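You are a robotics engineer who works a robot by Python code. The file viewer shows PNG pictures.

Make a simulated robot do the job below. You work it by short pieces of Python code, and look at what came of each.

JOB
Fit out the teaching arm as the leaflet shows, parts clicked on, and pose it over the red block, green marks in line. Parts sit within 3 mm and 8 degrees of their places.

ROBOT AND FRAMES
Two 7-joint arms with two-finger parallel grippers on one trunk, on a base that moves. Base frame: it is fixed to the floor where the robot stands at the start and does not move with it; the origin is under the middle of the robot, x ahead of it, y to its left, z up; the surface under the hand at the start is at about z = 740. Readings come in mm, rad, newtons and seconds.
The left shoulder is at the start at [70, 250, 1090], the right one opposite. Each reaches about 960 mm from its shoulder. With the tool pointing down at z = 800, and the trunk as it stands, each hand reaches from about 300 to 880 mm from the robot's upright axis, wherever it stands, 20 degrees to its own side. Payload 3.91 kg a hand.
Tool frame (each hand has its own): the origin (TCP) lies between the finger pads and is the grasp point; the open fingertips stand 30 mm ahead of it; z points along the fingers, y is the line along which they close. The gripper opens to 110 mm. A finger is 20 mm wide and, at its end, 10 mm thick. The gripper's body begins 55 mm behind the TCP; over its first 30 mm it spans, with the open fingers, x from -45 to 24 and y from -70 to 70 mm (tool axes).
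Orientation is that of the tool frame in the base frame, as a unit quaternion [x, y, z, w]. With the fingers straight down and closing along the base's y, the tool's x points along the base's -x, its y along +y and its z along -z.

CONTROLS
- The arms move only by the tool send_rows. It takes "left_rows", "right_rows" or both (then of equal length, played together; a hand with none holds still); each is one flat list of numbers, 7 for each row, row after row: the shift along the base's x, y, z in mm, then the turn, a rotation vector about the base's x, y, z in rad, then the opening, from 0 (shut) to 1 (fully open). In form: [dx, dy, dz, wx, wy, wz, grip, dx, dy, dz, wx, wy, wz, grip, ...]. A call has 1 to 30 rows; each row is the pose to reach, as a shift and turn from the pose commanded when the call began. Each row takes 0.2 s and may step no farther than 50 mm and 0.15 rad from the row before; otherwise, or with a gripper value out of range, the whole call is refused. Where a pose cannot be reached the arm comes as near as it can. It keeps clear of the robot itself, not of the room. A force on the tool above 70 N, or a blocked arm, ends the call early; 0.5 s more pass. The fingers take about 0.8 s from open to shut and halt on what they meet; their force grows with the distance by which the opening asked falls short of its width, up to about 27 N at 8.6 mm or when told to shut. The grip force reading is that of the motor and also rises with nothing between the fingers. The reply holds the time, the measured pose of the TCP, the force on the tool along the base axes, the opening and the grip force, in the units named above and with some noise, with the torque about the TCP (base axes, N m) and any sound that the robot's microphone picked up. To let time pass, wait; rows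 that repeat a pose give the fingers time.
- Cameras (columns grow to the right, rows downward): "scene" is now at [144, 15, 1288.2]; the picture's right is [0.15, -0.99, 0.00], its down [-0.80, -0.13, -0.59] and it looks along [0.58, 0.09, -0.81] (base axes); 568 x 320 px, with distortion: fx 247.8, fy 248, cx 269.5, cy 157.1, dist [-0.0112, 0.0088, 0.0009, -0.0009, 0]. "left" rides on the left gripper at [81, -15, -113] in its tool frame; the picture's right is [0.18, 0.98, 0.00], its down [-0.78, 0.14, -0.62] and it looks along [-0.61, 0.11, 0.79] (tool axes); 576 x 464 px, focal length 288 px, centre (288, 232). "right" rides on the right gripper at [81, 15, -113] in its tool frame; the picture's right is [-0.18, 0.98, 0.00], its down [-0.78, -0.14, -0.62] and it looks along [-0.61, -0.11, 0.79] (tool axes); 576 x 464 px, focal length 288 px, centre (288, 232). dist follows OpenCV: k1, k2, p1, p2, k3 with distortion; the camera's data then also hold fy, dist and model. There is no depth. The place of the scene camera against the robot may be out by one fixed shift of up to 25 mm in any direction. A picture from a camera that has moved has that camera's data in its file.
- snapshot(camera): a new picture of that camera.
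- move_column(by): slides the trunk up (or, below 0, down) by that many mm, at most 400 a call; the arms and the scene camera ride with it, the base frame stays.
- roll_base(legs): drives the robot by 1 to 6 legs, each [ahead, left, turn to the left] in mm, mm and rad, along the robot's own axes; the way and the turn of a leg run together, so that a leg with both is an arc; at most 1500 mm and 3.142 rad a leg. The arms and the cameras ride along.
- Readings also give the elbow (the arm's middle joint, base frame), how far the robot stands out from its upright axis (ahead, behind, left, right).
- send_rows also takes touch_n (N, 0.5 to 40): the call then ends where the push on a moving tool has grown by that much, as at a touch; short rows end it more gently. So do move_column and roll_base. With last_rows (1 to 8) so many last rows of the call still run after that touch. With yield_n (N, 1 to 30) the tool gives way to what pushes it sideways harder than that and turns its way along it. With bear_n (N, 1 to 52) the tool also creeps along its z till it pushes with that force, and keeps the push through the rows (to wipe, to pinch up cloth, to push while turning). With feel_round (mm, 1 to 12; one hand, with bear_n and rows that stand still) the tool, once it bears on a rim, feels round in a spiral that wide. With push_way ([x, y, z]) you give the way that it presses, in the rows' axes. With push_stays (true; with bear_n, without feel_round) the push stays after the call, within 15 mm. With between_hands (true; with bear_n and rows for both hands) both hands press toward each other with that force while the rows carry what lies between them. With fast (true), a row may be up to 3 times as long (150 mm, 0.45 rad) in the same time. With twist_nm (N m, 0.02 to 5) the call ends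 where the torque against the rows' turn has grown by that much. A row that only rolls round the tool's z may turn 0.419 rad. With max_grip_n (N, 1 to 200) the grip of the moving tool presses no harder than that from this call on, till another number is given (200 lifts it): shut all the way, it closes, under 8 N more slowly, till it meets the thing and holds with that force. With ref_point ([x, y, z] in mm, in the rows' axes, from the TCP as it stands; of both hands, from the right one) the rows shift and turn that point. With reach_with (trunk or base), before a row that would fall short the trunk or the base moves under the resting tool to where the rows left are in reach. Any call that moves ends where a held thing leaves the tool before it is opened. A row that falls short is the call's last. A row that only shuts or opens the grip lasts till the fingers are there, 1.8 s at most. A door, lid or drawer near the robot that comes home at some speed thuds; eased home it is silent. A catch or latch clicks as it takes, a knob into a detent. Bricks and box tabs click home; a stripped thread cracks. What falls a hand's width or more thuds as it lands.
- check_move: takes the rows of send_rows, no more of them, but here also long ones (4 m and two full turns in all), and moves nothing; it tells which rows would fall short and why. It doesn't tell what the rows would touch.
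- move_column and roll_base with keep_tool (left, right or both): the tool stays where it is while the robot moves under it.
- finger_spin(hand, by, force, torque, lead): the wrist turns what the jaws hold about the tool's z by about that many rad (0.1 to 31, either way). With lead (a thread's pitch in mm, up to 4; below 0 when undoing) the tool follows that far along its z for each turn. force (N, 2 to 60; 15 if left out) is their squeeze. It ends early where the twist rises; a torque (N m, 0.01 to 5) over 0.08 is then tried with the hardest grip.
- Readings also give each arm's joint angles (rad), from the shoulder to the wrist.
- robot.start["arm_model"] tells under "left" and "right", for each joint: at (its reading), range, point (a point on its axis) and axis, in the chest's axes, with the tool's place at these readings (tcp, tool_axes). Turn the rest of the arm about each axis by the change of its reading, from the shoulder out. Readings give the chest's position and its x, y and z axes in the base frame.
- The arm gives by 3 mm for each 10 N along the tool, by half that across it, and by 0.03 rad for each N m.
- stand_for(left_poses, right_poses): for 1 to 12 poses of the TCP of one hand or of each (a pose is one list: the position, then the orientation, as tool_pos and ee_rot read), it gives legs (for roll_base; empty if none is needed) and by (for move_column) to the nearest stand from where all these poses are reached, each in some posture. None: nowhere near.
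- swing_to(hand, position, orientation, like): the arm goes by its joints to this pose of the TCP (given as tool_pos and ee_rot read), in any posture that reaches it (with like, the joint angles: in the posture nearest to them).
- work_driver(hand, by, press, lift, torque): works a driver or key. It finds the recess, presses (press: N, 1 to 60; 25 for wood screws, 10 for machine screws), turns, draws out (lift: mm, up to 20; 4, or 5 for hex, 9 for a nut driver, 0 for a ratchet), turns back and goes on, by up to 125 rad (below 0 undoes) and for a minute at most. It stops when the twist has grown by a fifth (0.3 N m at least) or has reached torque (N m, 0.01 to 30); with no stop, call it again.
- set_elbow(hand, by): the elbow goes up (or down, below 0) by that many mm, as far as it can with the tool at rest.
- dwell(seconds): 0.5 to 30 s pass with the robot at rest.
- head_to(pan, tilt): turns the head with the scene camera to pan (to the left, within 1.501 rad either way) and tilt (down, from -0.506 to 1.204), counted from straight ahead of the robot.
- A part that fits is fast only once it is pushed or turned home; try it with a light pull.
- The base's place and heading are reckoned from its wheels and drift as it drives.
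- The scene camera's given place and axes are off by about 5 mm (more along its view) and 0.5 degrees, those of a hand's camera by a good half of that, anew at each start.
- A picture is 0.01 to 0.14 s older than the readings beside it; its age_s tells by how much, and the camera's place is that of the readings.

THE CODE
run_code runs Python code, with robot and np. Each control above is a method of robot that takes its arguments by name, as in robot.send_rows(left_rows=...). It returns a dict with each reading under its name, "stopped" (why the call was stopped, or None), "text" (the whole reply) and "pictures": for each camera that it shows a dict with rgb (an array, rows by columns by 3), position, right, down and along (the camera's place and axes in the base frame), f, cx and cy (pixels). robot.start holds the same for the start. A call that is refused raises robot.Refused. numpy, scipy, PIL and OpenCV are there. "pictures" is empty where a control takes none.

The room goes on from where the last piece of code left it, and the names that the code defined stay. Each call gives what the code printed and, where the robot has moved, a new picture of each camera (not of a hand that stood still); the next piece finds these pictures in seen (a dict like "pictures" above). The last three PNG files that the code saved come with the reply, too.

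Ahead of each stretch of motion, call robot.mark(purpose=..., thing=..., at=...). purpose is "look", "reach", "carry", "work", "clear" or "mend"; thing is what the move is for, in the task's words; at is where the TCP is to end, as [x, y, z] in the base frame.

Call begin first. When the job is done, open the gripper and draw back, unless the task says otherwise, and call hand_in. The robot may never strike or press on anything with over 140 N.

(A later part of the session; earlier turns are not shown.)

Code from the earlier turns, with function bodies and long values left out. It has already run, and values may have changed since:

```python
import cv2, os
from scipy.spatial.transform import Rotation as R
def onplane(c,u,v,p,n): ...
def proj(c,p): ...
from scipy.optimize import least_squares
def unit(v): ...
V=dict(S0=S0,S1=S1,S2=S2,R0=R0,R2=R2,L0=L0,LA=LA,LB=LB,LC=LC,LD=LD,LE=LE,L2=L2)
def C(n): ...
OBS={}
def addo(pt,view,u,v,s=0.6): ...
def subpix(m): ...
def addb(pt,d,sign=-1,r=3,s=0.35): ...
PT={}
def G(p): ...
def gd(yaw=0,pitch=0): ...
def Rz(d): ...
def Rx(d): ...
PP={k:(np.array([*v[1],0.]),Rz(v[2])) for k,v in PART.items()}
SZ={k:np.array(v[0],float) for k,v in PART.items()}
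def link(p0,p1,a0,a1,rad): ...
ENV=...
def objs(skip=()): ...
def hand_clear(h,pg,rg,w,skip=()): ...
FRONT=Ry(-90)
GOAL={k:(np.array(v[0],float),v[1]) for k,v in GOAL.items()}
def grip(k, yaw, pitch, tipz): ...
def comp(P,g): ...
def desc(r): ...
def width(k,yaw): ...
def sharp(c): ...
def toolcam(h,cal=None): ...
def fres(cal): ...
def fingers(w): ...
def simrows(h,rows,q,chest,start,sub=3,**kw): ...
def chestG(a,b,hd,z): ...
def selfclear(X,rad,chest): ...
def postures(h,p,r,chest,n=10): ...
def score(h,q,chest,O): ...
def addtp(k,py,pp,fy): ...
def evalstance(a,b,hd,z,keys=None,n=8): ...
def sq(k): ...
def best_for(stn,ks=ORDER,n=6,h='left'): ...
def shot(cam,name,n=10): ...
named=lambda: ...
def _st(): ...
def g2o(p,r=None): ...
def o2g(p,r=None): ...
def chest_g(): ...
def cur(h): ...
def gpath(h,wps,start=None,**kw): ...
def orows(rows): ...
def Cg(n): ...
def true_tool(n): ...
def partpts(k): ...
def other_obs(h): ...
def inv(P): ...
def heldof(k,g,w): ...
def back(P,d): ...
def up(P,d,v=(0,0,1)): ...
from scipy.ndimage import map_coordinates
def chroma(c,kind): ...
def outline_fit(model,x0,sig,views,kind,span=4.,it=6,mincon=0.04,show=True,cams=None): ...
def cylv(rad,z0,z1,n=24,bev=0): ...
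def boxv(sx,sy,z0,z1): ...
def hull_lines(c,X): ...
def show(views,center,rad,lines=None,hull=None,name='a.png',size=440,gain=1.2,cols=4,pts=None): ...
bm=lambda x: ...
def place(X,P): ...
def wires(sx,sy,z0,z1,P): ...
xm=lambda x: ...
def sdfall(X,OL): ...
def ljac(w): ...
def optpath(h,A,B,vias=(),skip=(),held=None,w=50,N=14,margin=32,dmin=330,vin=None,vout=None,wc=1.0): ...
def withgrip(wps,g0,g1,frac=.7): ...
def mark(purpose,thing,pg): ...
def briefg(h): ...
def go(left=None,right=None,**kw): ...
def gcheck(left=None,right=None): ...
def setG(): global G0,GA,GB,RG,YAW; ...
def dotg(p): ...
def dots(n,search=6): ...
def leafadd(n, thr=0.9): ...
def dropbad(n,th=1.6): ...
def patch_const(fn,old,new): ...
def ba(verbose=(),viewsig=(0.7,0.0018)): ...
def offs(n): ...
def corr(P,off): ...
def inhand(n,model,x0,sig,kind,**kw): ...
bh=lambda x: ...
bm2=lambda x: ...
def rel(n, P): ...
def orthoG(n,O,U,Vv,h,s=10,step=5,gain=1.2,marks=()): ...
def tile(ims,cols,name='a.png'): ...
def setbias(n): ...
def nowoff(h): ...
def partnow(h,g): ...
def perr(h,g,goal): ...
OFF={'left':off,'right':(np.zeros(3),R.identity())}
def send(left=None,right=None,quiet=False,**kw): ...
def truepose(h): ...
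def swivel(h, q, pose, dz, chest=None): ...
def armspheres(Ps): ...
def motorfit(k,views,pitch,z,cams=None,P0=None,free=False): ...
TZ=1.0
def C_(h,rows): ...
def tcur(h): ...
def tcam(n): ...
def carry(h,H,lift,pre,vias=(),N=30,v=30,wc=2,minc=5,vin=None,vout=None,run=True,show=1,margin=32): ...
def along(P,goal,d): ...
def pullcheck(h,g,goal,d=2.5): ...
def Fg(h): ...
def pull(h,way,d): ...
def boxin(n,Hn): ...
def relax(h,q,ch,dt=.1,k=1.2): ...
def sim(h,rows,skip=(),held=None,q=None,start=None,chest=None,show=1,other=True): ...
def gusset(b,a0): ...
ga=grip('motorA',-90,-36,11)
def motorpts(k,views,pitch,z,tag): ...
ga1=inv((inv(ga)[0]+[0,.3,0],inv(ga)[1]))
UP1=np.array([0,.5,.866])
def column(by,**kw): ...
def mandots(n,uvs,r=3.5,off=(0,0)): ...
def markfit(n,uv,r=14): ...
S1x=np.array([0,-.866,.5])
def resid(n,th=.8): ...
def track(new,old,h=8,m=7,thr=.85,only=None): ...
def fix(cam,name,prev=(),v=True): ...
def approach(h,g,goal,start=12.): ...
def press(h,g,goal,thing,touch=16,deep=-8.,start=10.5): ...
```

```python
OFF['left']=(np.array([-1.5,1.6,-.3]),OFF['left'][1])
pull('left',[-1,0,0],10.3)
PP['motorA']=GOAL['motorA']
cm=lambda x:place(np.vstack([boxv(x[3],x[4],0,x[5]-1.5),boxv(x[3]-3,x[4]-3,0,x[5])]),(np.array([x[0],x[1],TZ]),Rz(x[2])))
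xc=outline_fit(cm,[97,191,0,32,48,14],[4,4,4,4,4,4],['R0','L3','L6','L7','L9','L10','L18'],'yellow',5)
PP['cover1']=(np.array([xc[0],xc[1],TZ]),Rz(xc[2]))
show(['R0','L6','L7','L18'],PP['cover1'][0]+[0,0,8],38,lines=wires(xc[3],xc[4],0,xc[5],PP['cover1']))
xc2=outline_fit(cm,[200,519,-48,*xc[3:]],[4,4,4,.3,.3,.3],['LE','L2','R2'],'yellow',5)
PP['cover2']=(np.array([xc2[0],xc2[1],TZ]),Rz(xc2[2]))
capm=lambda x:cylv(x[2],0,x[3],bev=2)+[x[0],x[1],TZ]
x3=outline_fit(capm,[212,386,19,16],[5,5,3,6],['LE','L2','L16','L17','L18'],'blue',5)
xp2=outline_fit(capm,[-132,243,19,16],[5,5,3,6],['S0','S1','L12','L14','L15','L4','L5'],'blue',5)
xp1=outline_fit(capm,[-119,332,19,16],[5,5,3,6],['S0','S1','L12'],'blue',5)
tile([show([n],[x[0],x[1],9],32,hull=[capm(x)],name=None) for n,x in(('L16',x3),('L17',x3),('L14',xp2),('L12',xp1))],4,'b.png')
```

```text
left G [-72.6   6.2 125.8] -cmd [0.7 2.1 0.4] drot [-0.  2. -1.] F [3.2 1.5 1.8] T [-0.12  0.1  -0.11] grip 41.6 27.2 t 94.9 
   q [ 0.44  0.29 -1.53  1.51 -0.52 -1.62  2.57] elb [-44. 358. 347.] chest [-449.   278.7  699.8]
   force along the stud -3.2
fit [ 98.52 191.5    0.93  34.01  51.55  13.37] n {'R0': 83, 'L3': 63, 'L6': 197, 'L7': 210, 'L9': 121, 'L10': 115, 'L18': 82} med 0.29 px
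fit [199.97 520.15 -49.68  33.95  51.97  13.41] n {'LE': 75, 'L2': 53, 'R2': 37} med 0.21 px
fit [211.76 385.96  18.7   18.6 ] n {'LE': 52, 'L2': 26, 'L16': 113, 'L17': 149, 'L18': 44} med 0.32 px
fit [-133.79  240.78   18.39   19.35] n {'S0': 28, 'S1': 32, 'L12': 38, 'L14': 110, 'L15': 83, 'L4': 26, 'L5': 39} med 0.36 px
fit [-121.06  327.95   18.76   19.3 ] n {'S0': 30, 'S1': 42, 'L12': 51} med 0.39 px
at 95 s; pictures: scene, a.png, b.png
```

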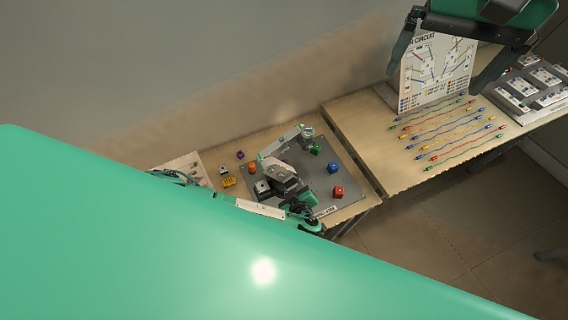

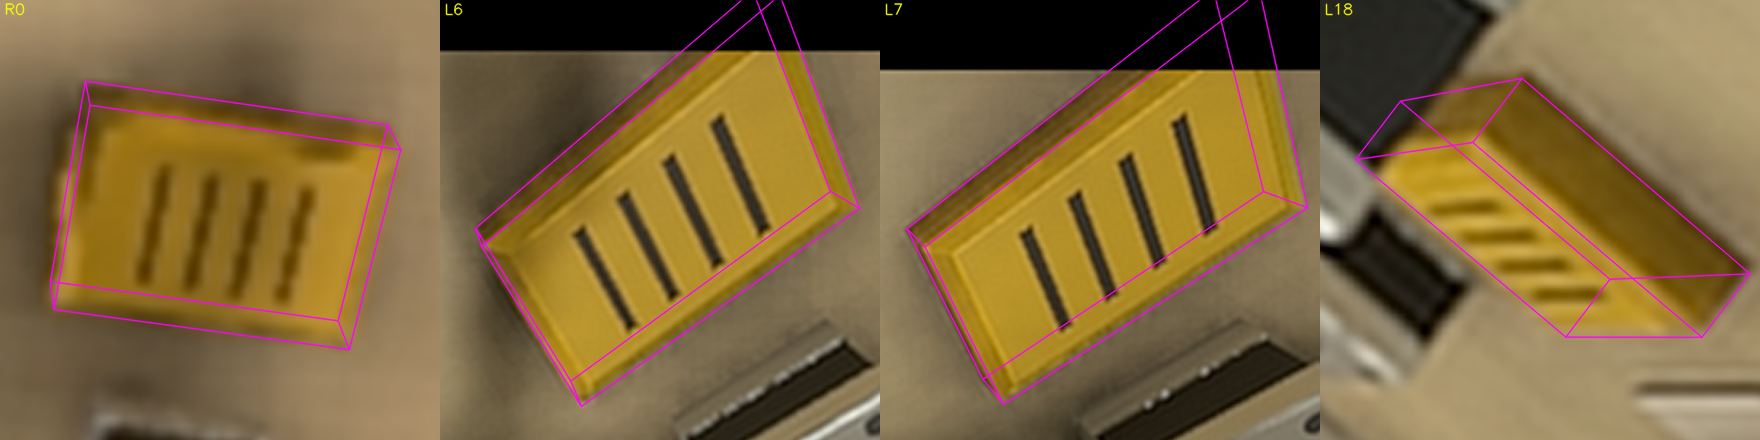

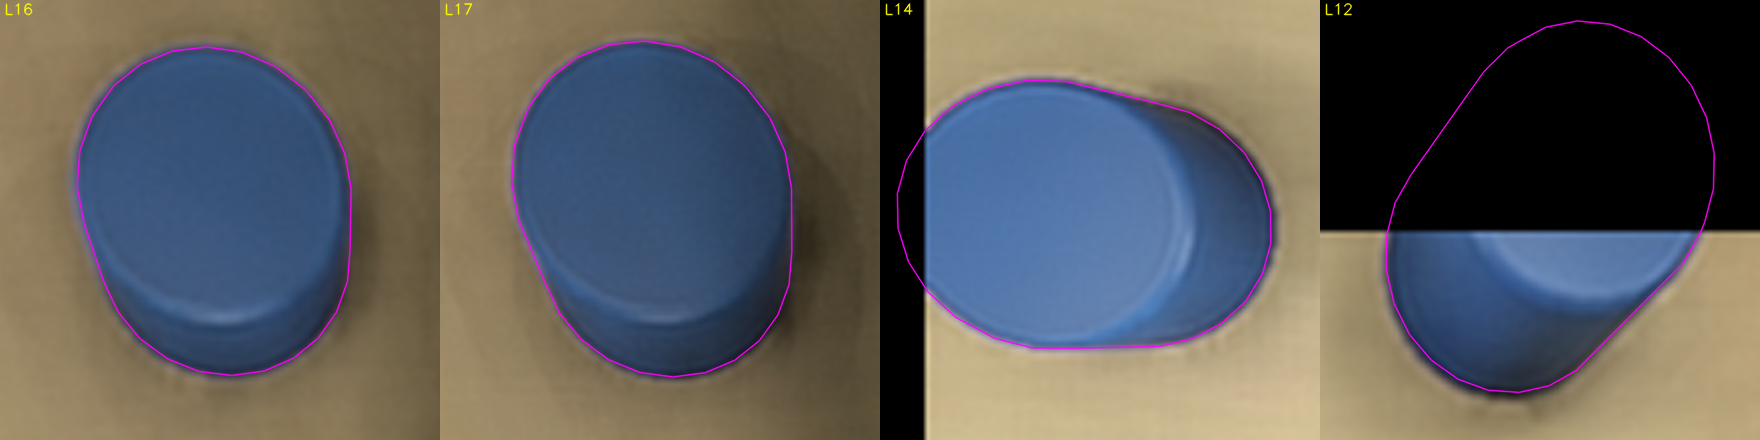

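```python
SZ['cover1']=SZ['cover2']=np.array([34,52,13.5])
for k,x in(('cap3',x3),('cap2',xp2),('cap1',xp1)): SZ[k]=np.array([38,38,19.]); PP[k]=(np.array([x[0],x[1],TZ]),Rz(0))
GOAL['cover1']=(np.array([-30.3,36.3,177.6]),Rx(60)*FRONT)
def options(k,goal,pits,h='left',tip=3,ex=10,yaws=None,arm=True,fyaws=None):
    rd=k.startswith(('cap','beacon')); ch=chest_g(); OA=objs((k,))
    print('==',k,' '*4,''.join('%12d'%p for p in pits))
    for nm,P_,ys in(('pick',PP[k],yaws),('fit ',goal,fyaws)):
        if P_ is None: continue
        for yaw in ys or (range(-135,181,45) if rd else(-90,0,90,180)):
            row=[]
            for pit in pits:
                pose=comp(P_,grip(k,yaw,pit,tip)); a=hand_clear(h,*pose,width(k,yaw)+ex,(k,)); m=a[0] if a[1][0]>1 else (0,'')
                if m[0]>3:
                    ss=[score(h,q,ch,OA)[0] for q in postures(h,*pose,ch,7)] if arm else [0]
                    row.append('%3d%-4s/%-4d'%(m[0],m[1][:4],max(ss) if ss else -99))
                else: row.append('     .      ')
            print(nm,'%5d'%yaw,''.join(row),comp(P_,grip(k,yaw,0,0))[1].apply([1,0,0]).round(1))
options('cover1',GOAL['cover1'],(-35,-28,-20,-10,0,10,20,30))
```

```text
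== cover1               -35         -28         -20         -10           0          10          20          30
pick   -90      .        8beac/22    8leaf/28       .       10leaf/-3       .           .           .       [-0.  1.  0.]
pick     0   9wall/12   30smal/34   38smal/23   27leaf/8    14leaf/-3   12leaf/2        .           .       [-1. -0.  0.]
pick    90      .           .           .           .       12leaf/-3   33leaf/23   26fore/28   21fore/23   [ 0. -1.  0.]
pick   180      .           .           .           .       13leaf/-3   28leaf/9    31wall/23   14wall/27   [1. 0. 0.]
fit    -90  12moto/-99  21moto/4    30moto/10   40moto/26   48moto/50   59moto/70   70moto/80   68uppe/92   [-0.   0.5  0.9]
fit      0  46moto/11   45moto/5    46moto/1    46moto/25   48moto/50   46moto/69   37fing/71   30fing/76   [-0.   0.9 -0.5]
fit     90  52uppe/101  61uppe/89   71uppe/80   64moto/70   53moto/50   44moto/26   37moto/10   24plat/-3   [ 0.  -0.5 -0.9]
fit    180  28box /65   37box /77   45box /71   46moto/69   48moto/50   46moto/25   45moto/1    46moto/7    [ 0.  -0.9  0.5]
at 95 s; pictures: none, as the robot has not moved
```

```python
def release(h,g,goal,wopen,d=None,undo=0.):
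    c0=tcur(h); n=goal[1].apply([0,0,1]); c1=(c0[0]-n*undo,c0[1],wopen/110)
    return c1,(c1[0]+n*d,c1[1],wopen/110)
c1,A=release('left',ga1,GOAL['motorA'],52,42,undo=2.3); A=(A[0]+UP1*15,A[1],A[2])
def tryjob(k,g,goal,A,pre_off,vias1,lift,pre2,vias2,w,q=None,h='left',N=30,show=1):
    Pk=comp(PP[k],g); pre=(Pk[0]+pre_off,Pk[1])
    w1=optpath(h,A,pre,vias=vias1,w=w,wc=2,N=N); rows=gpath(h,withgrip(w1,A[2],w/110),v=34,start=A); q,_=sim(h,rows,start=A,q=q,show=show)
    r1=gpath(h,[(*Pk,w/110)],v=22,start=rows[-1]); q,_=sim(h,r1,skip=(k,),q=q,start=rows[-1])
    H=heldof(k,g,w-10); Pf=comp(goal,g); L=(Pk[0]+lift,Pk[1],0.)
    w2=optpath(h,L,(Pf[0]+pre2,Pf[1]),vias=vias2,held=H,wc=2,N=N,vin=lift); r2=gpath(h,[L]+w2,start=(*Pk,0),v=34); q,_=sim(h,r2,held=H,q=q,start=(*Pk,0),show=show)
    r3=gpath(h,[along(Pf,goal,14),along(Pf,goal,1)],start=r2[-1],v=20); q,_=sim(h,r3,held=H,q=q,start=r2[-1]); return w1,w2,q
g1=grip('cover1',0,-26,2.5); goal1=(GOAL['cover1'][0],GOAL['cover1'][1]*Rz(180)); print('A',desc(comp(goal1,g1)[1]))
_=tryjob('cover1',g1,goal1,A,[0,-3,40],[(np.array([-60,150,150.]),gd(-10,25)),(np.array([50,170,120.]),gd(-10,-5))],[0,-4,35],[-35,25,-15],[(np.array([30,170,130.]),gd(-50,0)),(np.array([-70,160,170.]),gd(-80,30))],63)
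g2=grip('cover1',90,20,2.5); goal2=GOAL['cover1'][0],GOAL['cover1'][1]*Rz(180); print('B',desc(comp(goal2,g2)[1]))
print([q.round(2) for q in postures('left',*comp(PP['cover1'],g2),chest_g(),6)])
print([q.round(2) for q in postures('left',*comp(goal2,g2),chest_g(),6)])
```

```text
A z[ 0.9  -0.38  0.22] x[-0.44 -0.78  0.45]
18 rows body 23.8 fore @13 | fing 16.0 motorB @13 | arm 29.5 leaflet @13 | own 88  @2 | joint 0.31 6 @0 | ik -0.1  @0 
   q [ 0.77  0.79 -1.55  1.21  1.7  -1.04  1.05] elbow [111. 456. 490.]
4 rows body 32.1 small1 @3 | fing 2.5 table @3 | arm 24.1 leaflet @3 | own 226  @3 | joint 0.97 6 @0 | ik -0.1  @2 
   q [ 0.73  0.72 -1.55  1.06  1.72 -1.01  0.96] elbow [ 97. 438. 466.]
40 rows body 28.2 leaflet @11 | fing 12.8 motorA @39 | arm 12.4 leaflet @9 | own -51  @39 | joint 0.15 2 @39 | ik -0.1  @2 | part 11.0 table @0 
   q [-0.37 -0.25 -0.25  1.27  0.47  1.07  1.34] elbow [-386.  420.  333.]
4 rows body 35.6 box @0 | fing 3.8 upper @3 | arm 83.9 table @0 | own -53  @0 | joint 0.14 2 @0 | ik -0.1  @1 | part 1.3 upper @3 
   q [-0.3  -0.24 -0.24  1.29  0.53  1.01  1.29] elbow [-367.  405.  325.]
B z[ 0.94 -0.17 -0.3 ] x[0.34 0.47 0.81]
[array([ 1.17,  0.44, -2.45,  1.22,  1.58, -0.82, -2.98]), array([ 0.97,  0.57, -2.02,  1.22,  1.28, -1.06, -3.02]), array([ 0.74,  0.62, -1.59,  1.22,  1.03, -1.25, -3.12]), array([ 0.51,  0.58, -1.16,  1.22,  0.77, -1.42,  3.03]), array([ 0.31,  0.45, -0.73,  1.22,  0.47, -1.55,  2.84]), array([ 0.18,  0.23, -0.3 ,  1.22,  0.09, -1.63,  2.58])]
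[array([ 0.47,  0.3 , -1.59,  1.59, -0.64, -1.93, -0.6 ]), array([ 0.15,  0.24, -1.16,  1.59, -1.02, -1.68, -0.84]), array([-0.15,  0.02, -0.73,  1.59, -1.37, -1.32, -0.98]), array([-0.36, -0.35, -0.3 ,  1.59, -1.81, -0.85, -0.97])]
at 95 s; pictures: none, as the robot has not moved
```

```python
g3=grip('cover1',-90,-24,2.2)
for s_ in(0,180):
    goal3=(GOAL['cover1'][0],GOAL['cover1'][1]*Rz(s_)); 
    if comp(goal3,g3)[1].apply([1,0,0])[2]<0: break
print(desc(comp(goal3,g3)[1]))
v1=[(np.array([-60,150,160.]),gd(-10,25)),(np.array([50,175,130.]),gd(-30,-5)),(np.array([100,175,100.]),gd(-70,-20))]
w1,w2,q=tryjob('cover1',g3,goal3,A,[0,3,42],v1,[0,3,42],np.array([-32,0,0])+np.array([0,.866,-.5])*38,v1[::-1],42,show=3)
```

```text
z[ 0.91 -0.2  -0.35] x[-0.41 -0.46 -0.79]
0 [-119.   23.  139.] body 95.2 box fing 16.9 motorA arm 103.2 leaflet joint 0.31 6 [-53. 366. 342.]
2 [-116.   57.  143.] body 89.3 upper fing 23.6 motorA arm 81.5 leaflet joint 0.38 6 [-18. 403. 359.]
4 [-96.  99. 148.] body 65.9 upper fing 25.8 motorA arm 75.5 leaflet joint 0.47 6 [ 23. 440. 389.]
6 [-73. 134. 159.] body 44.4 upper fing 50.6 upper arm 94.3 leaflet joint 0.49 4 [ 62. 472. 429.]
8 [-41. 167. 184.] body 28.2 upper fing 53.9 upper arm 124.9 upper joint 0.4 4 [ 97. 505. 485.]
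10 [  1. 177. 206.] body 26.9 upper fing 49.5 upper arm 101.4 wall joint 0.4 4 [122. 515. 533.]
12 [ 43. 175. 215.] body 25.6 fore fing 42.8 leaflet arm 87.2 wall joint 0.52 4 [136. 502. 557.]
14 [ 73. 171. 201.] body 27.4 fore fing 49.3 fore arm 81.5 wall joint 0.71 4 [142. 470. 555.]
16 [ 89. 172. 168.] body 31.9 fore fing 54.2 fore arm 82.4 fore joint 0.66 6 [139. 431. 538.]
18 [ 96. 174. 126.] body 30.6 fore fing 58.5 fore arm 50.5 fore joint 0.63 6 [129. 393. 517.]
20 [ 99. 180.  84.] body 24.7 leaflet fing 20.4 small1 arm 24.2 fore joint 0.67 6 [118. 379. 499.]
21 [ 99. 184.  77.] body 17.8 leaflet fing 13.9 small1 arm 21.6 fore joint 0.71 6 [118. 382. 497.]
22 rows body 17.8 leaflet @21 | fing 13.9 small1 @21 | arm 21.6 fore @21 | own 84  @2 | joint 0.31 6 @0 | ik -0.1  @0 
   q [ 0.93  0.64 -1.82  1.32  1.18 -1.28  0.11] elbow [118. 382. 497.]
4 rows body 13.5 beacon @3 | fing 2.2 table @3 | arm 20.4 fore @1 | own 215  @3 | joint 0.73 6 @0 | ik -0.1  @1 
   q [ 0.87  0.56 -1.83  1.17  1.19 -1.22  0.06] elbow [ 99. 363. 472.]
0 [ 99. 183.  54.] body 18.1 leaflet fing 11.4 small1 arm 21.1 fore joint 0.74 3 part 9.9 table [109. 373. 485.]
2 [ 98. 179. 100.] body 27.6 leaflet fing 28.7 small1 arm 27.8 fore joint 0.63 6 part 31.3 small1 [121. 377. 503.]
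4 [ 93. 177. 141.] body 31.6 fore fing 63.4 fore arm 55.2 fore joint 0.63 6 part 53.5 leaflet [133. 410. 525.]
6 [ 84. 173. 177.] body 33.0 fore fing 59.8 fore arm 83.0 wall joint 0.69 6 part 49.2 leaflet [140. 447. 544.]
8 [ 69. 169. 205.] body 28.5 fore fing 53.0 fore arm 82.1 wall joint 0.71 4 part 45.0 leaflet [141. 478. 556.]
10 [ 39. 173. 213.] body 25.5 fore fing 48.6 leaflet arm 86.9 wall joint 0.53 4 part 47.8 leaflet [134. 505. 554.]
12 [  1. 175. 201.] body 26.1 upper fing 51.9 upper arm 99.4 wall joint 0.42 4 part 58.0 leaflet [119. 514. 528.]
14 [-37. 167. 184.] body 24.9 upper fing 53.2 upper arm 120.5 wall joint 0.39 4 part 59.8 upper [ 96. 502. 482.]
16 [-61. 147. 168.] body 39.3 upper fing 54.4 upper arm 107.4 leaflet joint 0.45 4 part 50.0 upper [ 65. 478. 434.]
18 [-72. 126. 160.] body 51.8 upper fing 40.3 upper arm 82.6 leaflet joint 0.42 6 part 37.0 upper [ 35. 456. 401.]
20 [-81. 105. 160.] body 65.7 upper fing 29.8 upper arm 75.7 leaflet joint 0.29 6 part 26.3 upper [  4. 432. 374.]
22 [-91.  85. 166.] body 83.4 upper fing 30.0 upper arm 82.3 leaflet joint 0.17 6 part 25.0 motorA [-30. 407. 352.]
24 [-96.  75. 168.] body 96.3 upper fing 33.9 upper arm 98.7 leaflet joint 0.12 6 part 22.9 motorA [-54. 396. 339.]
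25 rows body 18.1 leaflet @0 | fing 11.4 small1 @0 | arm 21.1 fore @0 | own 70  @22 | joint 0.12 6 @24 | ik -0.0  @0 | part 9.9 table @0 
   q [ 0.35  0.33 -1.55  1.65 -0.73 -1.89  2.53] elbow [-54. 396. 339.]
5 rows body 66.9 upper @4 | fing 3.5 upper @4 | arm 101.7 leaflet @4 | own 76  @0 | joint 0.12 6 @0 | ik -0.1  @1 | part 1.3 upper @4 
   q [ 0.35  0.32 -1.43  1.64 -0.74 -1.82  2.44] elbow [-54. 389. 340.]
at 95 s; pictures: none, as the robot has not moved
```

```python
A=(c1[0]+[-44,0,0]+UP1*28,c1[1],.5)
rows=[c1]+gpath('left',[(c1[0]+[-26,0,0],c1[1]),A],start=c1,v=25); sim('left',rows,start=c1)
mark('clear','shoulder motor',A[0])
go(left=C_('left',rows))
fix('left','L21',('L18','L19'))
show(['L21'],GOAL['motorA'][0]+[-20,0,0],60,lines=wires(42,42,0,40,GOAL['motorA']),size=600,name='b.png')
tile([orthoG(n,[a,36.3,177.6],S1x,UP1,25,9,marks=[r_]) for a,r_ in((-30.3,(16,36)),(-38.3,(8,28))) for n in('L21','L18','S0','R3')],4)
```

```text
5 rows body 49.8 motorA @0 | fing 4.7 motorA @0 | arm 97.5 leaflet @0 | own 99  @4 | joint 0.3 6 @4 | ik -0.1  @2 
   q [ 0.37  0.27 -1.51  1.6  -0.59 -1.71  2.51] elbow [-63. 369. 337.]
left G [-115.4   20.5  150.5] -cmd [-0.5  2.4  0.8] drot [ 3.  1. -2.] F [ 0.6 -0.8 -0.2] T [-0.02  0.02  0.02] grip 54.4 0.0 t 96.5 
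   q [ 0.4   0.27 -1.54  1.62 -0.57 -1.73  2.52] elb [-58. 366. 340.] chest [-450.2  277.9  699.1]
[(1, array([-1. ,  1.4])), 2, 8, 1] kept 12 rms 0.51 L21 true [-115.6   20.9  149.7] true-cmd [-0.6  2.8  0.1] [ 1.  2. -3.] true-reading [-0.1  0.4 -0.7] [-2.  1. -1.]
at 97 s; pictures: scene, left, b.png, a.png
```

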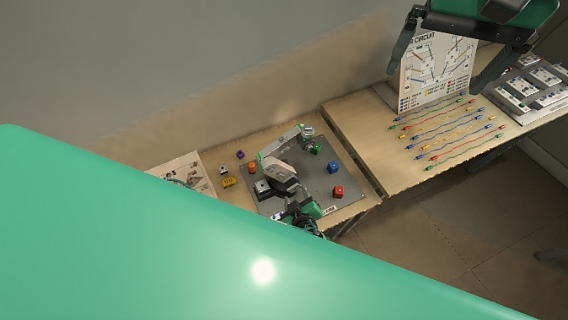

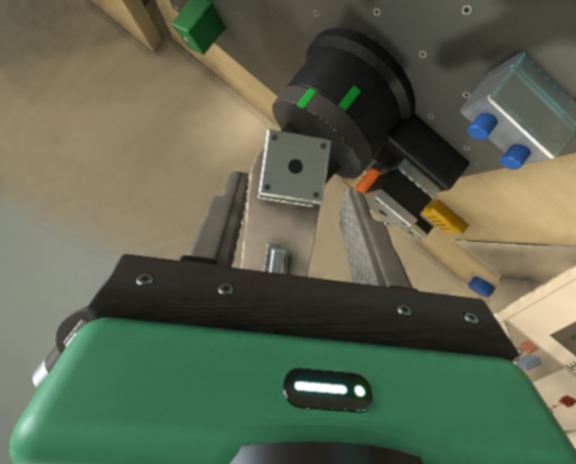

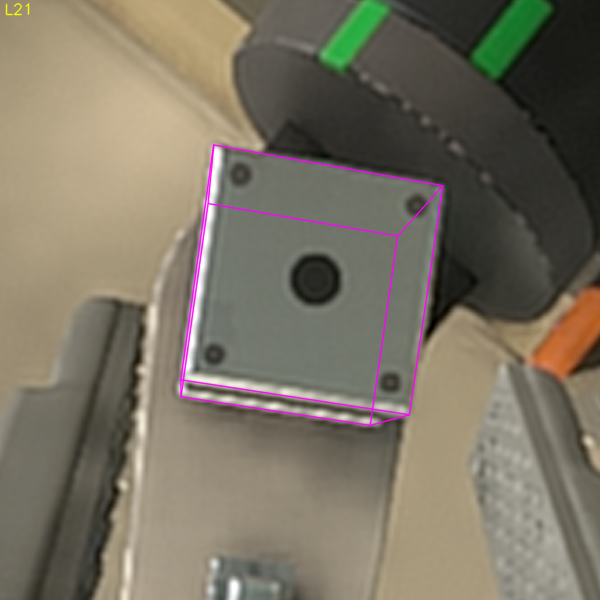

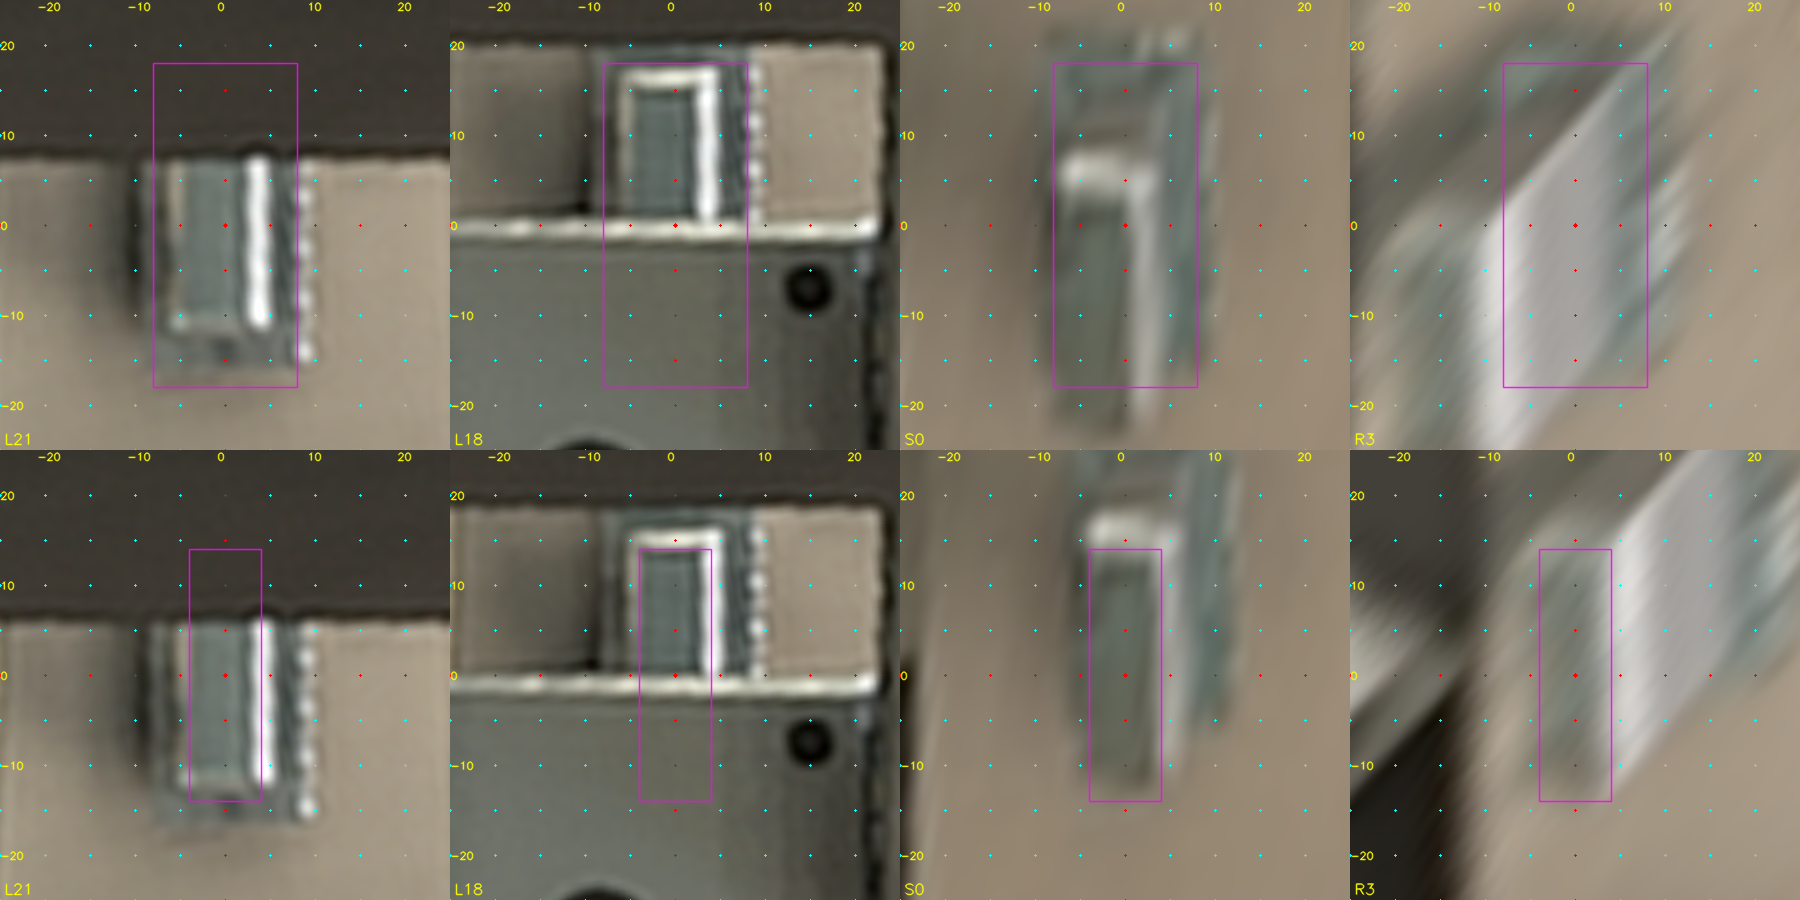

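```python
goal3=(np.array([-30.3,36.3,177.6])+UP1*1.7,goal3[1]); GOAL['cover1']=goal3
motorpts('motorA',['L21'],32,40,'mAf')
def reach(h,k,g,pre_off,vias,w,N=30,v=34,minc=8,vin=None,show=1,run=True,first=None,margin=32):
    Pk=comp(PP[k],g); pre=(Pk[0]+pre_off,Pk[1]); c0=tcur(h); A=first or c0
    w1=optpath(h,A,pre,vias=vias,w=w,wc=2,N=N,vin=vin,margin=margin); rows=gpath(h,([first] if first else [])+withgrip(w1,A[2],w/110),v=v,start=c0); q,wst=sim(h,rows,start=c0,show=show)
    r1=gpath(h,[(*Pk,w/110)],v=22,start=rows[-1]); sim(h,r1,skip=(k,),q=q,start=rows[-1])
    ok=min(wst[k_][0] for k_ in('body','arm'))>minc and wst['fing'][0]>2 and wst['ik'][0]>-2
    if not ok: print('NOT RUN')
    if ok and run: go(**{h:C_(h,rows)})
    return rows,ok
mark('reach','first yellow cover',comp(PP['cover1'],g3)[0])
rows,ok=reach('left','cover1',g3,[0,0,42],v1,42)
if ok:
    fix('left','L22',('L6','L7','L8'))
    cm1=lambda x:cm([*x[:3],34,52,13.5])
    xc_=outline_fit(cm1,xc[:3],[2,2,2],['L22'],'yellow',4); print(xc[:3])
    show(['L22'],PP['cover1'][0]+[0,0,8],70,lines=wires(34,52,0,13.5,PP['cover1']),size=700)
```

```text
22 rows body 20.8 leaflet @21 | fing 13.8 small1 @21 | arm 20.5 fore @21 | own 87  @1 | joint 0.29 6 @0 | ik -0.0  @0 
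   q [ 0.91  0.64 -1.79  1.31  1.17 -1.3   0.1 ] elbow [114. 383. 493.]
4 rows body 13.5 beacon @3 | fing 2.2 table @3 | arm 19.8 fore @0 | own 215  @3 | joint 0.72 6 @0 | ik -0.1  @1 
   q [ 0.86  0.57 -1.8   1.17  1.17 -1.23  0.06] elbow [ 97. 367. 469.]
left G [ 98.8 181.8  76.5] -cmd [-0.5  3.7 -0. ] drot [-1.  2. -4.] F [-0.6 -0.4 -0.8] T [ 0.   -0.01  0.  ] grip 42.8 0.1 t 101.4 
   q [ 0.92  0.65 -1.8   1.34  1.16 -1.3   0.12] elb [116. 387. 494.] chest [-448.1  278.1  698.7]
[0, 0, 1, 0, 0] kept 1 rms 0.07 L22 true [ 99.3 181.7  76.2] true-cmd [ 0.   3.7 -0.3] [-0.  2. -3.] true-reading [ 0.5 -0.  -0.3] [0. 1. 1.]
fit [ 98.97 191.27   1.39] n {'L22': 159} med 0.95 px
[ 98.519 191.498   0.927]
at 101 s; pictures: scene, left, a.png
```

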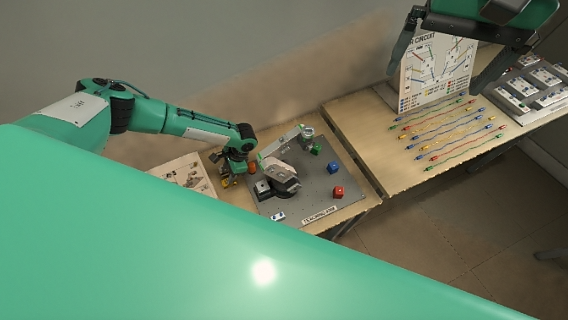

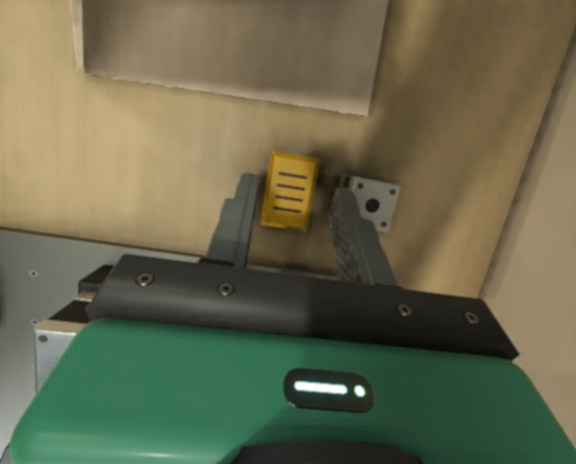

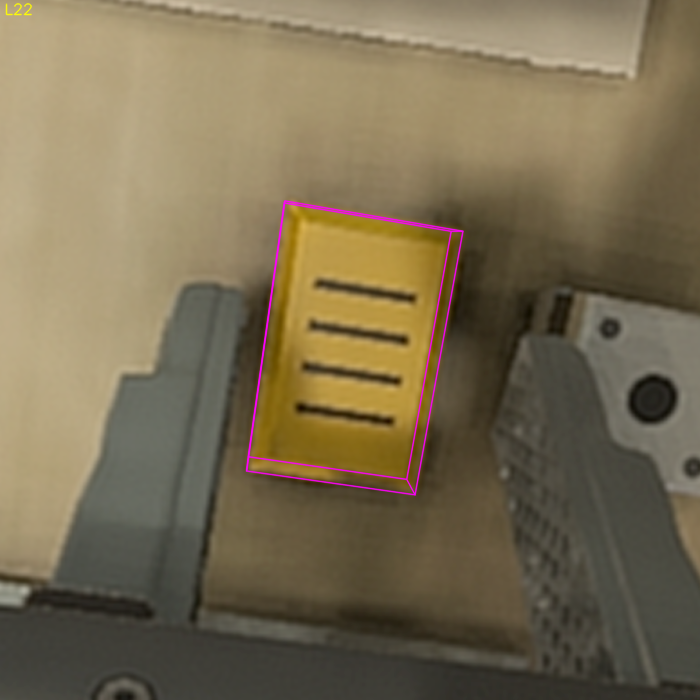

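```python
from scipy.special import erf
def slotfit(cams,P0,geo=None,free=(0,1,5),sig=None):
    gx,gy=np.meshgrid(np.arange(-13,13.1,.5),np.arange(-17,17.1,.5)); gx=gx.ravel();gy=gy.ravel(); ims={n:cv2.cvtColor(c['flt'],cv2.COLOR_RGB2GRAY) for n,c in cams.items()}
    def mk(x): return P0[0]+P0[1].apply(x[:3]),P0[1]*R.from_rotvec(np.radians(x[3:6]))
    def f(y,bl):
        x=np.zeros(6); x[list(free)]=y[:len(free)]; ge=y[len(free):] if geo is None else geo; out=[]
        for n,c in cams.items():
            X=place(np.c_[gx,gy,np.full(len(gx),ge[2])],mk(x)); q=proj(c,X); v=map_coordinates(ims[n],[q[:,1],q[:,0]],order=1,mode='nearest')
            s=max(bl,1.1*((X[0]-c['position'])@c['along'])/c['f'])*1.414; bx=lambda u,h:.5*(erf((u+h)/s)-erf((u-h)/s))
            t=bx(gx,ge[1]/2)*sum(bx(gy-k*ge[0],.8) for k in(-1.5,-.5,.5,1.5)); Am=np.c_[t,np.ones(len(t)),gx,gy,gx*gx,gy*gy]
            co=np.linalg.lstsq(Am,v,rcond=None)[0]; out.append((v-Am@co)/v.std())
        return np.concatenate(out)
    y=np.r_[np.zeros(len(free)),[] if geo is not None else [8,20,14]]
    for bl in(1.6,0.): y=least_squares(f,y,args=(bl,),diff_step=None,x_scale=1.,method='lm').x
    x=np.zeros(6); x[list(free)]=y[:len(free)]; print('slots: shift',x.round(2),y[len(free):].round(2),'unexplained %.2f'%f(y,0).std()); return mk(x),y[len(free):]
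motorpts('small1',['L6','L7','L8','L22'],22,32,'mSs'); OBS['mSs1'].pop('L22',None); addb('footR',dict(L22=(367.5,115,0))); ba(); resid('L22')
for p,o in OBS.items():
    if 'L22' in o and p in PT and np.linalg.norm(proj(C('L22'),PT[p])-o['L22'][:2])>1.5: del o['L22']
ba(('L22',)); OFF['left']=offs('L22')
P_,SLOT=slotfit({n:Cg(n) for n in('L6','L7','L22','R0')},PP['cover1'])
P_,_=slotfit({n:Cg(n) for n in('L22',)},PP['cover1'],SLOT); PP['cover1']=P_; Pk=comp(P_,g3)
r1=gpath('left',[(*Pk,41/110)],v=20,start=tcur('left')); go(left=C_('left',r1+[(*Pk,0.)]))
shot('left','L23'); Hc,_=slotfit({'L23':tcam('L23')},inv(g3),SLOT,free=(0,1,2,5))
```

```text
{'footR': array([-0.8,  0.2])}
L22 6 rms 0.25 [ 0.1  0.6 -0.1] [-0.7 -0.  -0.1] sd [0.5 0.5 0.8]
L22 true [ 99.3 181.6  76.4] true-cmd [ 0.   3.6 -0.2] [-1.  3. -3.] true-reading [ 0.5 -0.1 -0.1] [-0.  1.  1.]
slots: shift [0.01 0.03 0.   0.   0.   0.01] [ 7.99 19.58 15.05] unexplained 0.27
slots: shift [0.02 0.03 0.   0.   0.   0.01] [] unexplained 0.38
left G [ 98.3 179.5  36.2] -cmd [-0.3  2.2  1.3] drot [-2.  2. -5.] F [-0.1 -0.6  0.1] T [ 0.    0.02 -0.01] grip 33.3 26.5 t 103.1 
   q [ 0.86  0.58 -1.79  1.19  1.15 -1.24  0.08] elb [ 98. 369. 470.] chest [-448.3  277.9  698.7]
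slots: shift [ 0.09  0.59 -0.03  0.    0.    0.02] [] unexplained 0.53
at 103 s; pictures: scene, left
```

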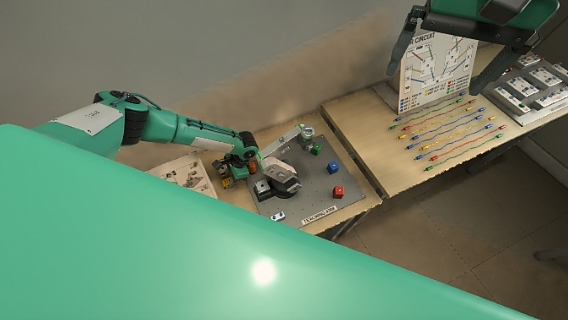

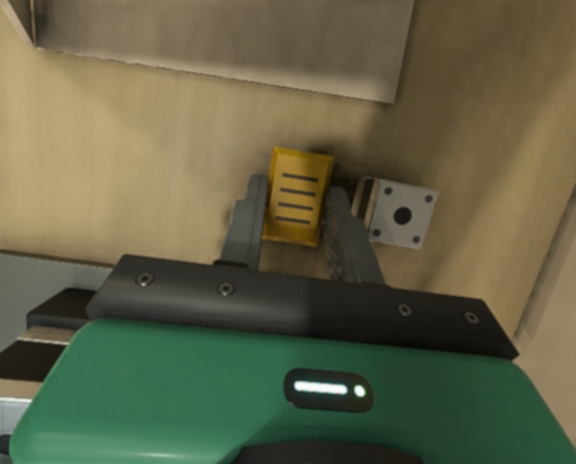

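```python
def slotfit(cams,P0,geo=None,free=(0,1,5)):
    gx,gy=np.meshgrid(np.arange(-12.5,12.6,.5),np.arange(-17,17.1,.5)); gx=gx.ravel();gy=gy.ravel(); ims={n:cv2.cvtColor(c['flt'],cv2.COLOR_RGB2GRAY).astype(float) for n,c in cams.items()}
    def mk(x): return P0[0]+P0[1].apply(x[:3]),P0[1]*R.from_rotvec(np.radians(x[3:6]))
    def f(y,bl):
        y=y-100; x=np.zeros(6); x[list(free)]=y[:len(free)]; ge=y[len(free):] if geo is None else geo; out=[]
        for n,c in cams.items():
            X=place(np.c_[gx,gy,np.full(len(gx),ge[2])],mk(x)); q=proj(c,X); v=map_coordinates(ims[n],[q[:,1],q[:,0]],order=1,mode='nearest')
            s=max(bl,1.1*((X[0]-c['position'])@c['along'])/c['f'])*1.414; bx=lambda u,h:.5*(erf((u+h)/s)-erf((u-h)/s))
            t=bx(gx,ge[1]/2)*sum(bx(gy-k*ge[0],.8) for k in(-1.5,-.5,.5,1.5)); Am=np.c_[t,np.ones(len(t)),gx,gy,gx*gx,gy*gy]
            co=np.linalg.lstsq(Am,v,rcond=None)[0]; out.append((v-Am@co)/v.std())
        return np.concatenate(out)
    y=np.r_[np.zeros(len(free)),[] if geo is not None else [8,20,14]]+100
    for bl in(1.4,0.): y=least_squares(f,y,args=(bl,),diff_step=5e-4,jac='3-point').x
    u=f(y,0).std(); y=y-100; x=np.zeros(6); x[list(free)]=y[:len(free)]; print('slots: shift',x.round(2),y[len(free):].round(2),'unexplained %.2f'%u); return mk(x),y[len(free):]
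P_,SLOT=slotfit({n:Cg(n) for n in('L6','L7','L22','R0')},PP['cover1'])
Hc,_=slotfit({'L23':tcam('L23')},inv(g3),SLOT,free=(0,1,2,5))
motorpts('small1',['L23'],22,32,'mSs'); track('L23','L22'); ba(('L23',)); offs('L23')
P_,_=slotfit({'L23':Cg('L23')},PP['cover1'],SLOT); g31=rel('L23',P_); print(comp(g3,inv(g31))[0],np.degrees(comp(g3,inv(g31))[1].as_rotvec()))
show([tcam('L23')],Hc[0],45,lines=wires(34,52,0,13.5,inv(g31)),size=600)
```

```text
slots: shift [ 0.32  0.08  0.    0.    0.   -0.17] [ 7.99 19.59 14.89] unexplained 0.25
slots: shift [ 0.59  0.53 -0.63  0.    0.    0.62] [] unexplained 0.51
L23 6 rms 0.17 [-0.1 -0.4  0.8] [ 0.2 -0.3 -0.5] sd [0.5 0.4 0.7]
L23 true [ 98.3 180.5  35.4] true-cmd [-0.3  3.1  0.6] [-0.  3. -4.] true-reading [ 0.   0.9 -0.8] [2. 1. 1.]
slots: shift [0.22 0.07 0.   0.   0.   0.56] [] unexplained 0.51
[ 0.61   0.513 -0.737] [-0.022 -0.032  0.627]
at 103 s; pictures: a.png
```

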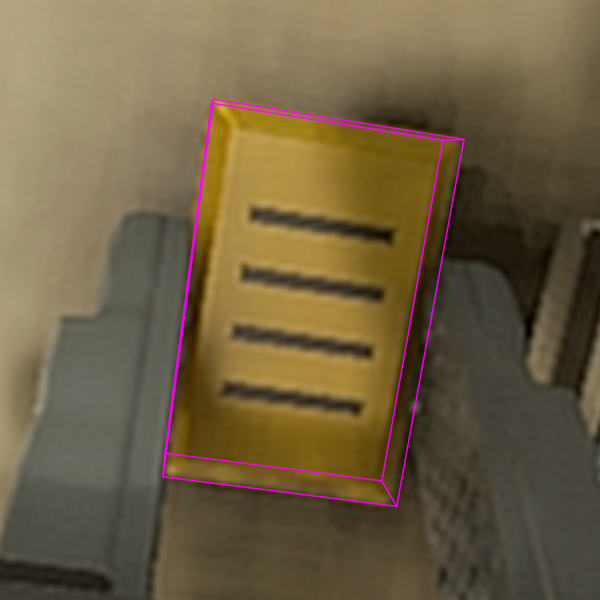

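```python
SZ['cover1'][2]=SZ['cover2'][2]=15
H=heldof('cover1',g31,34); Pf=comp(goal3,g31)
mark('carry','first yellow cover',Pf[0])
rows,ok=carry('left',H,[0,3,42],along(Pf,goal3,14),v1[::-1]+[(Pf[0]+[-40,30,0],Pf[1])],vout=[1,0,0],v=34)
if ok:
    fix('left','L24',('L21','L19','L18'))
    slotfit({'L24':tcam('L24')},inv(g31),SLOT,free=(0,1,2,5)); perr('left',g31,goal3)
```

```text
25 rows body 18.2 leaflet @0 | fing 10.4 small1 @0 | arm 21.0 fore @0 | own 80  @20 | joint 0.12 6 @23 | ik -0.1  @0 | part 9.1 table @0 
   q [ 0.41  0.31 -1.52  1.65 -0.68 -1.89  2.47] elbow [-43. 373. 345.]
left G [-78.5  39.3 189.5] -cmd [0.2 0.8 0.2] drot [ 8. -0.  1.] F [-0.1  0.2 -0.6] T [ 0.01  0.04 -0.02] grip 33.3 26.8 t 108.5 
   q [ 0.35  0.3  -1.44  1.65 -0.75 -1.86  2.41] elb [-63. 383. 337.] chest [-450.   277.7  698.5]
[0, 6, 2, 0, 1] kept 9 rms 0.71 L24 true [-79.7  39.3 188.6] true-cmd [-0.9  0.8 -0.6] [5. 1. 1.] true-reading [-1.2  0.  -0.8] [-3.  2. -0.]
slots: shift [-0.21  0.06 -0.07  0.    0.   -0.92] [] unexplained 0.28
   part vs seat (seat axes): [-2.   1.7 14.9] rot [-0.2 -0.2 -0.3]
at 109 s; pictures: scene, left
```

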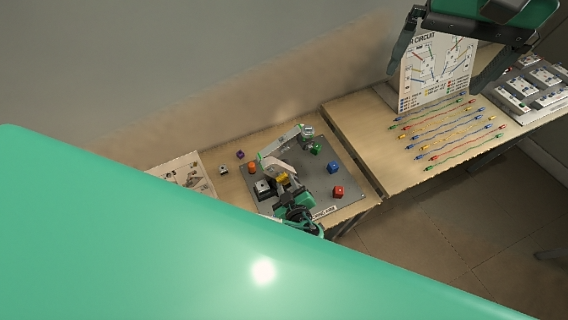

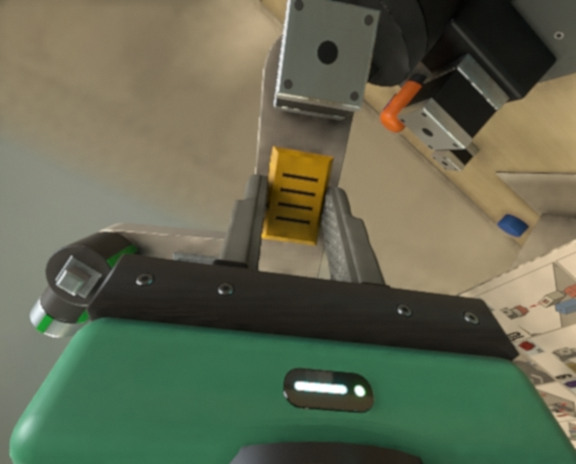

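```python
import inspect
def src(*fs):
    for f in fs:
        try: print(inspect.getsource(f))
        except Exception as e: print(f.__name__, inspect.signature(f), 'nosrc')
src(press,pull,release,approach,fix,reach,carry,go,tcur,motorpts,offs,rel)
print(OFF, goal3)
```

```text
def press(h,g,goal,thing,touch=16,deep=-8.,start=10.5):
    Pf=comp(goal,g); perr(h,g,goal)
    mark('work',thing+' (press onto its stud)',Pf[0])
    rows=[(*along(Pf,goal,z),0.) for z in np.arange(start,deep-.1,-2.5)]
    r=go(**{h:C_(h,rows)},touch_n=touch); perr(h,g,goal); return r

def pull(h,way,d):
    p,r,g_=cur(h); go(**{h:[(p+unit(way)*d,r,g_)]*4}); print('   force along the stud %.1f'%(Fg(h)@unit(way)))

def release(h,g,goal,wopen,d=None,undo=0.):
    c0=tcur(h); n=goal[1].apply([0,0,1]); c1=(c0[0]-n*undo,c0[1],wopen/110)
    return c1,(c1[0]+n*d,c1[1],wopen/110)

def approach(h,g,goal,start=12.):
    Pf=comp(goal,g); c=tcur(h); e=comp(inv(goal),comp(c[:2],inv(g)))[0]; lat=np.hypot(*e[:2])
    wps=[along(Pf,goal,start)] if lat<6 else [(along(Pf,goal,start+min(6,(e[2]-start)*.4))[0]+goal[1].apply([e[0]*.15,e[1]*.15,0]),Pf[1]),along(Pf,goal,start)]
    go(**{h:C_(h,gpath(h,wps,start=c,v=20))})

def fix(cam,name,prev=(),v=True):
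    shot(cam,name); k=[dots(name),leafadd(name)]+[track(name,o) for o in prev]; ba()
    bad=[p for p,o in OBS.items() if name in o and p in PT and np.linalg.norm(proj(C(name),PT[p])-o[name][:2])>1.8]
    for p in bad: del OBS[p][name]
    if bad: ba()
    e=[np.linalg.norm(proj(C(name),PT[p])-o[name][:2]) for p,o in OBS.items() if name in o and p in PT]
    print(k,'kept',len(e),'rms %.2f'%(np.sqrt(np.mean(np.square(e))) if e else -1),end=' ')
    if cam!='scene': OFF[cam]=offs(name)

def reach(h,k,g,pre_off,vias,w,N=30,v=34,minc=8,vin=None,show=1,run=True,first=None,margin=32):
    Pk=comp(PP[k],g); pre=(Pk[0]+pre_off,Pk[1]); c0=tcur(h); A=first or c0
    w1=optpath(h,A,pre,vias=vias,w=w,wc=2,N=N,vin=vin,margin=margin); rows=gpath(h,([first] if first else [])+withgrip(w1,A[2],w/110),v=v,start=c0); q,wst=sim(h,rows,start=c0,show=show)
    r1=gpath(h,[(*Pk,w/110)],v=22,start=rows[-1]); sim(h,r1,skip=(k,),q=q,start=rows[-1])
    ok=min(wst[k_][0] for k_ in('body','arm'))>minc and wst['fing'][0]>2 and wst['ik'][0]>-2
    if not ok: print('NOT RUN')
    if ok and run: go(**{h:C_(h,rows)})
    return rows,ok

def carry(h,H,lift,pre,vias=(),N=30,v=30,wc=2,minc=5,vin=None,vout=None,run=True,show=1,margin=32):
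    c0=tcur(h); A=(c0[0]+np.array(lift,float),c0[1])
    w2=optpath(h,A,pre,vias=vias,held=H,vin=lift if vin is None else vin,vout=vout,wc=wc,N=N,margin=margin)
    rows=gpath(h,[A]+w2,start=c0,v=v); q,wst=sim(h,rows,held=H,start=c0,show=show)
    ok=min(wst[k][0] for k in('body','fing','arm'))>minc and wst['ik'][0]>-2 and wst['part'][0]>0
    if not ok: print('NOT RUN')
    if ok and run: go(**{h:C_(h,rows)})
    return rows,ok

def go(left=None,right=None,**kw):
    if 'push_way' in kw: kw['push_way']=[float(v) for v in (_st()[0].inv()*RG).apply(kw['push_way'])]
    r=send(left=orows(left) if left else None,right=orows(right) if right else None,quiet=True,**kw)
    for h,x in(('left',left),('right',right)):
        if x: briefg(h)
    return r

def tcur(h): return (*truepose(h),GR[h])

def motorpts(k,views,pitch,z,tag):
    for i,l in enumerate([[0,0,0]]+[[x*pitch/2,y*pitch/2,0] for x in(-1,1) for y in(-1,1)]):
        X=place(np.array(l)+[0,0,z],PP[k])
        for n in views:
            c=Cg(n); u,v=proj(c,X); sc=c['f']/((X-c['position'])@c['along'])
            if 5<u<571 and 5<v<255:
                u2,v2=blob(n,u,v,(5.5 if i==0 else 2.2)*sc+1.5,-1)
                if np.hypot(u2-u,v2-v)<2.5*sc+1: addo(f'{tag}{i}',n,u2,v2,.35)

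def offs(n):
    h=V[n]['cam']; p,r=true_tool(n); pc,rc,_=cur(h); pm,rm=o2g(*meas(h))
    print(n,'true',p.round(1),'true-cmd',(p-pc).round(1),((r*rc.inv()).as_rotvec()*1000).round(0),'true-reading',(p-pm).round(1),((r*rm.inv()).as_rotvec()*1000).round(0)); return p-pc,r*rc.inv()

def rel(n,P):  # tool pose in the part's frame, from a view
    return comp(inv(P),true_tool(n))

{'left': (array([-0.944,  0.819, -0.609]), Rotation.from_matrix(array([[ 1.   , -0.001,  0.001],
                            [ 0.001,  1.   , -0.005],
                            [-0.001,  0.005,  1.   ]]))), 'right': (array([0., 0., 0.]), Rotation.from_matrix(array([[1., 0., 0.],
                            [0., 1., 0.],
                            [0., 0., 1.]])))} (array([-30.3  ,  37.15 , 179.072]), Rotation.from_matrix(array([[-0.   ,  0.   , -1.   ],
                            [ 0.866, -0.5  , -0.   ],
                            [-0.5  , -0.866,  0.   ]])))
at 109 s; pictures: none, as the robot has not moved
```

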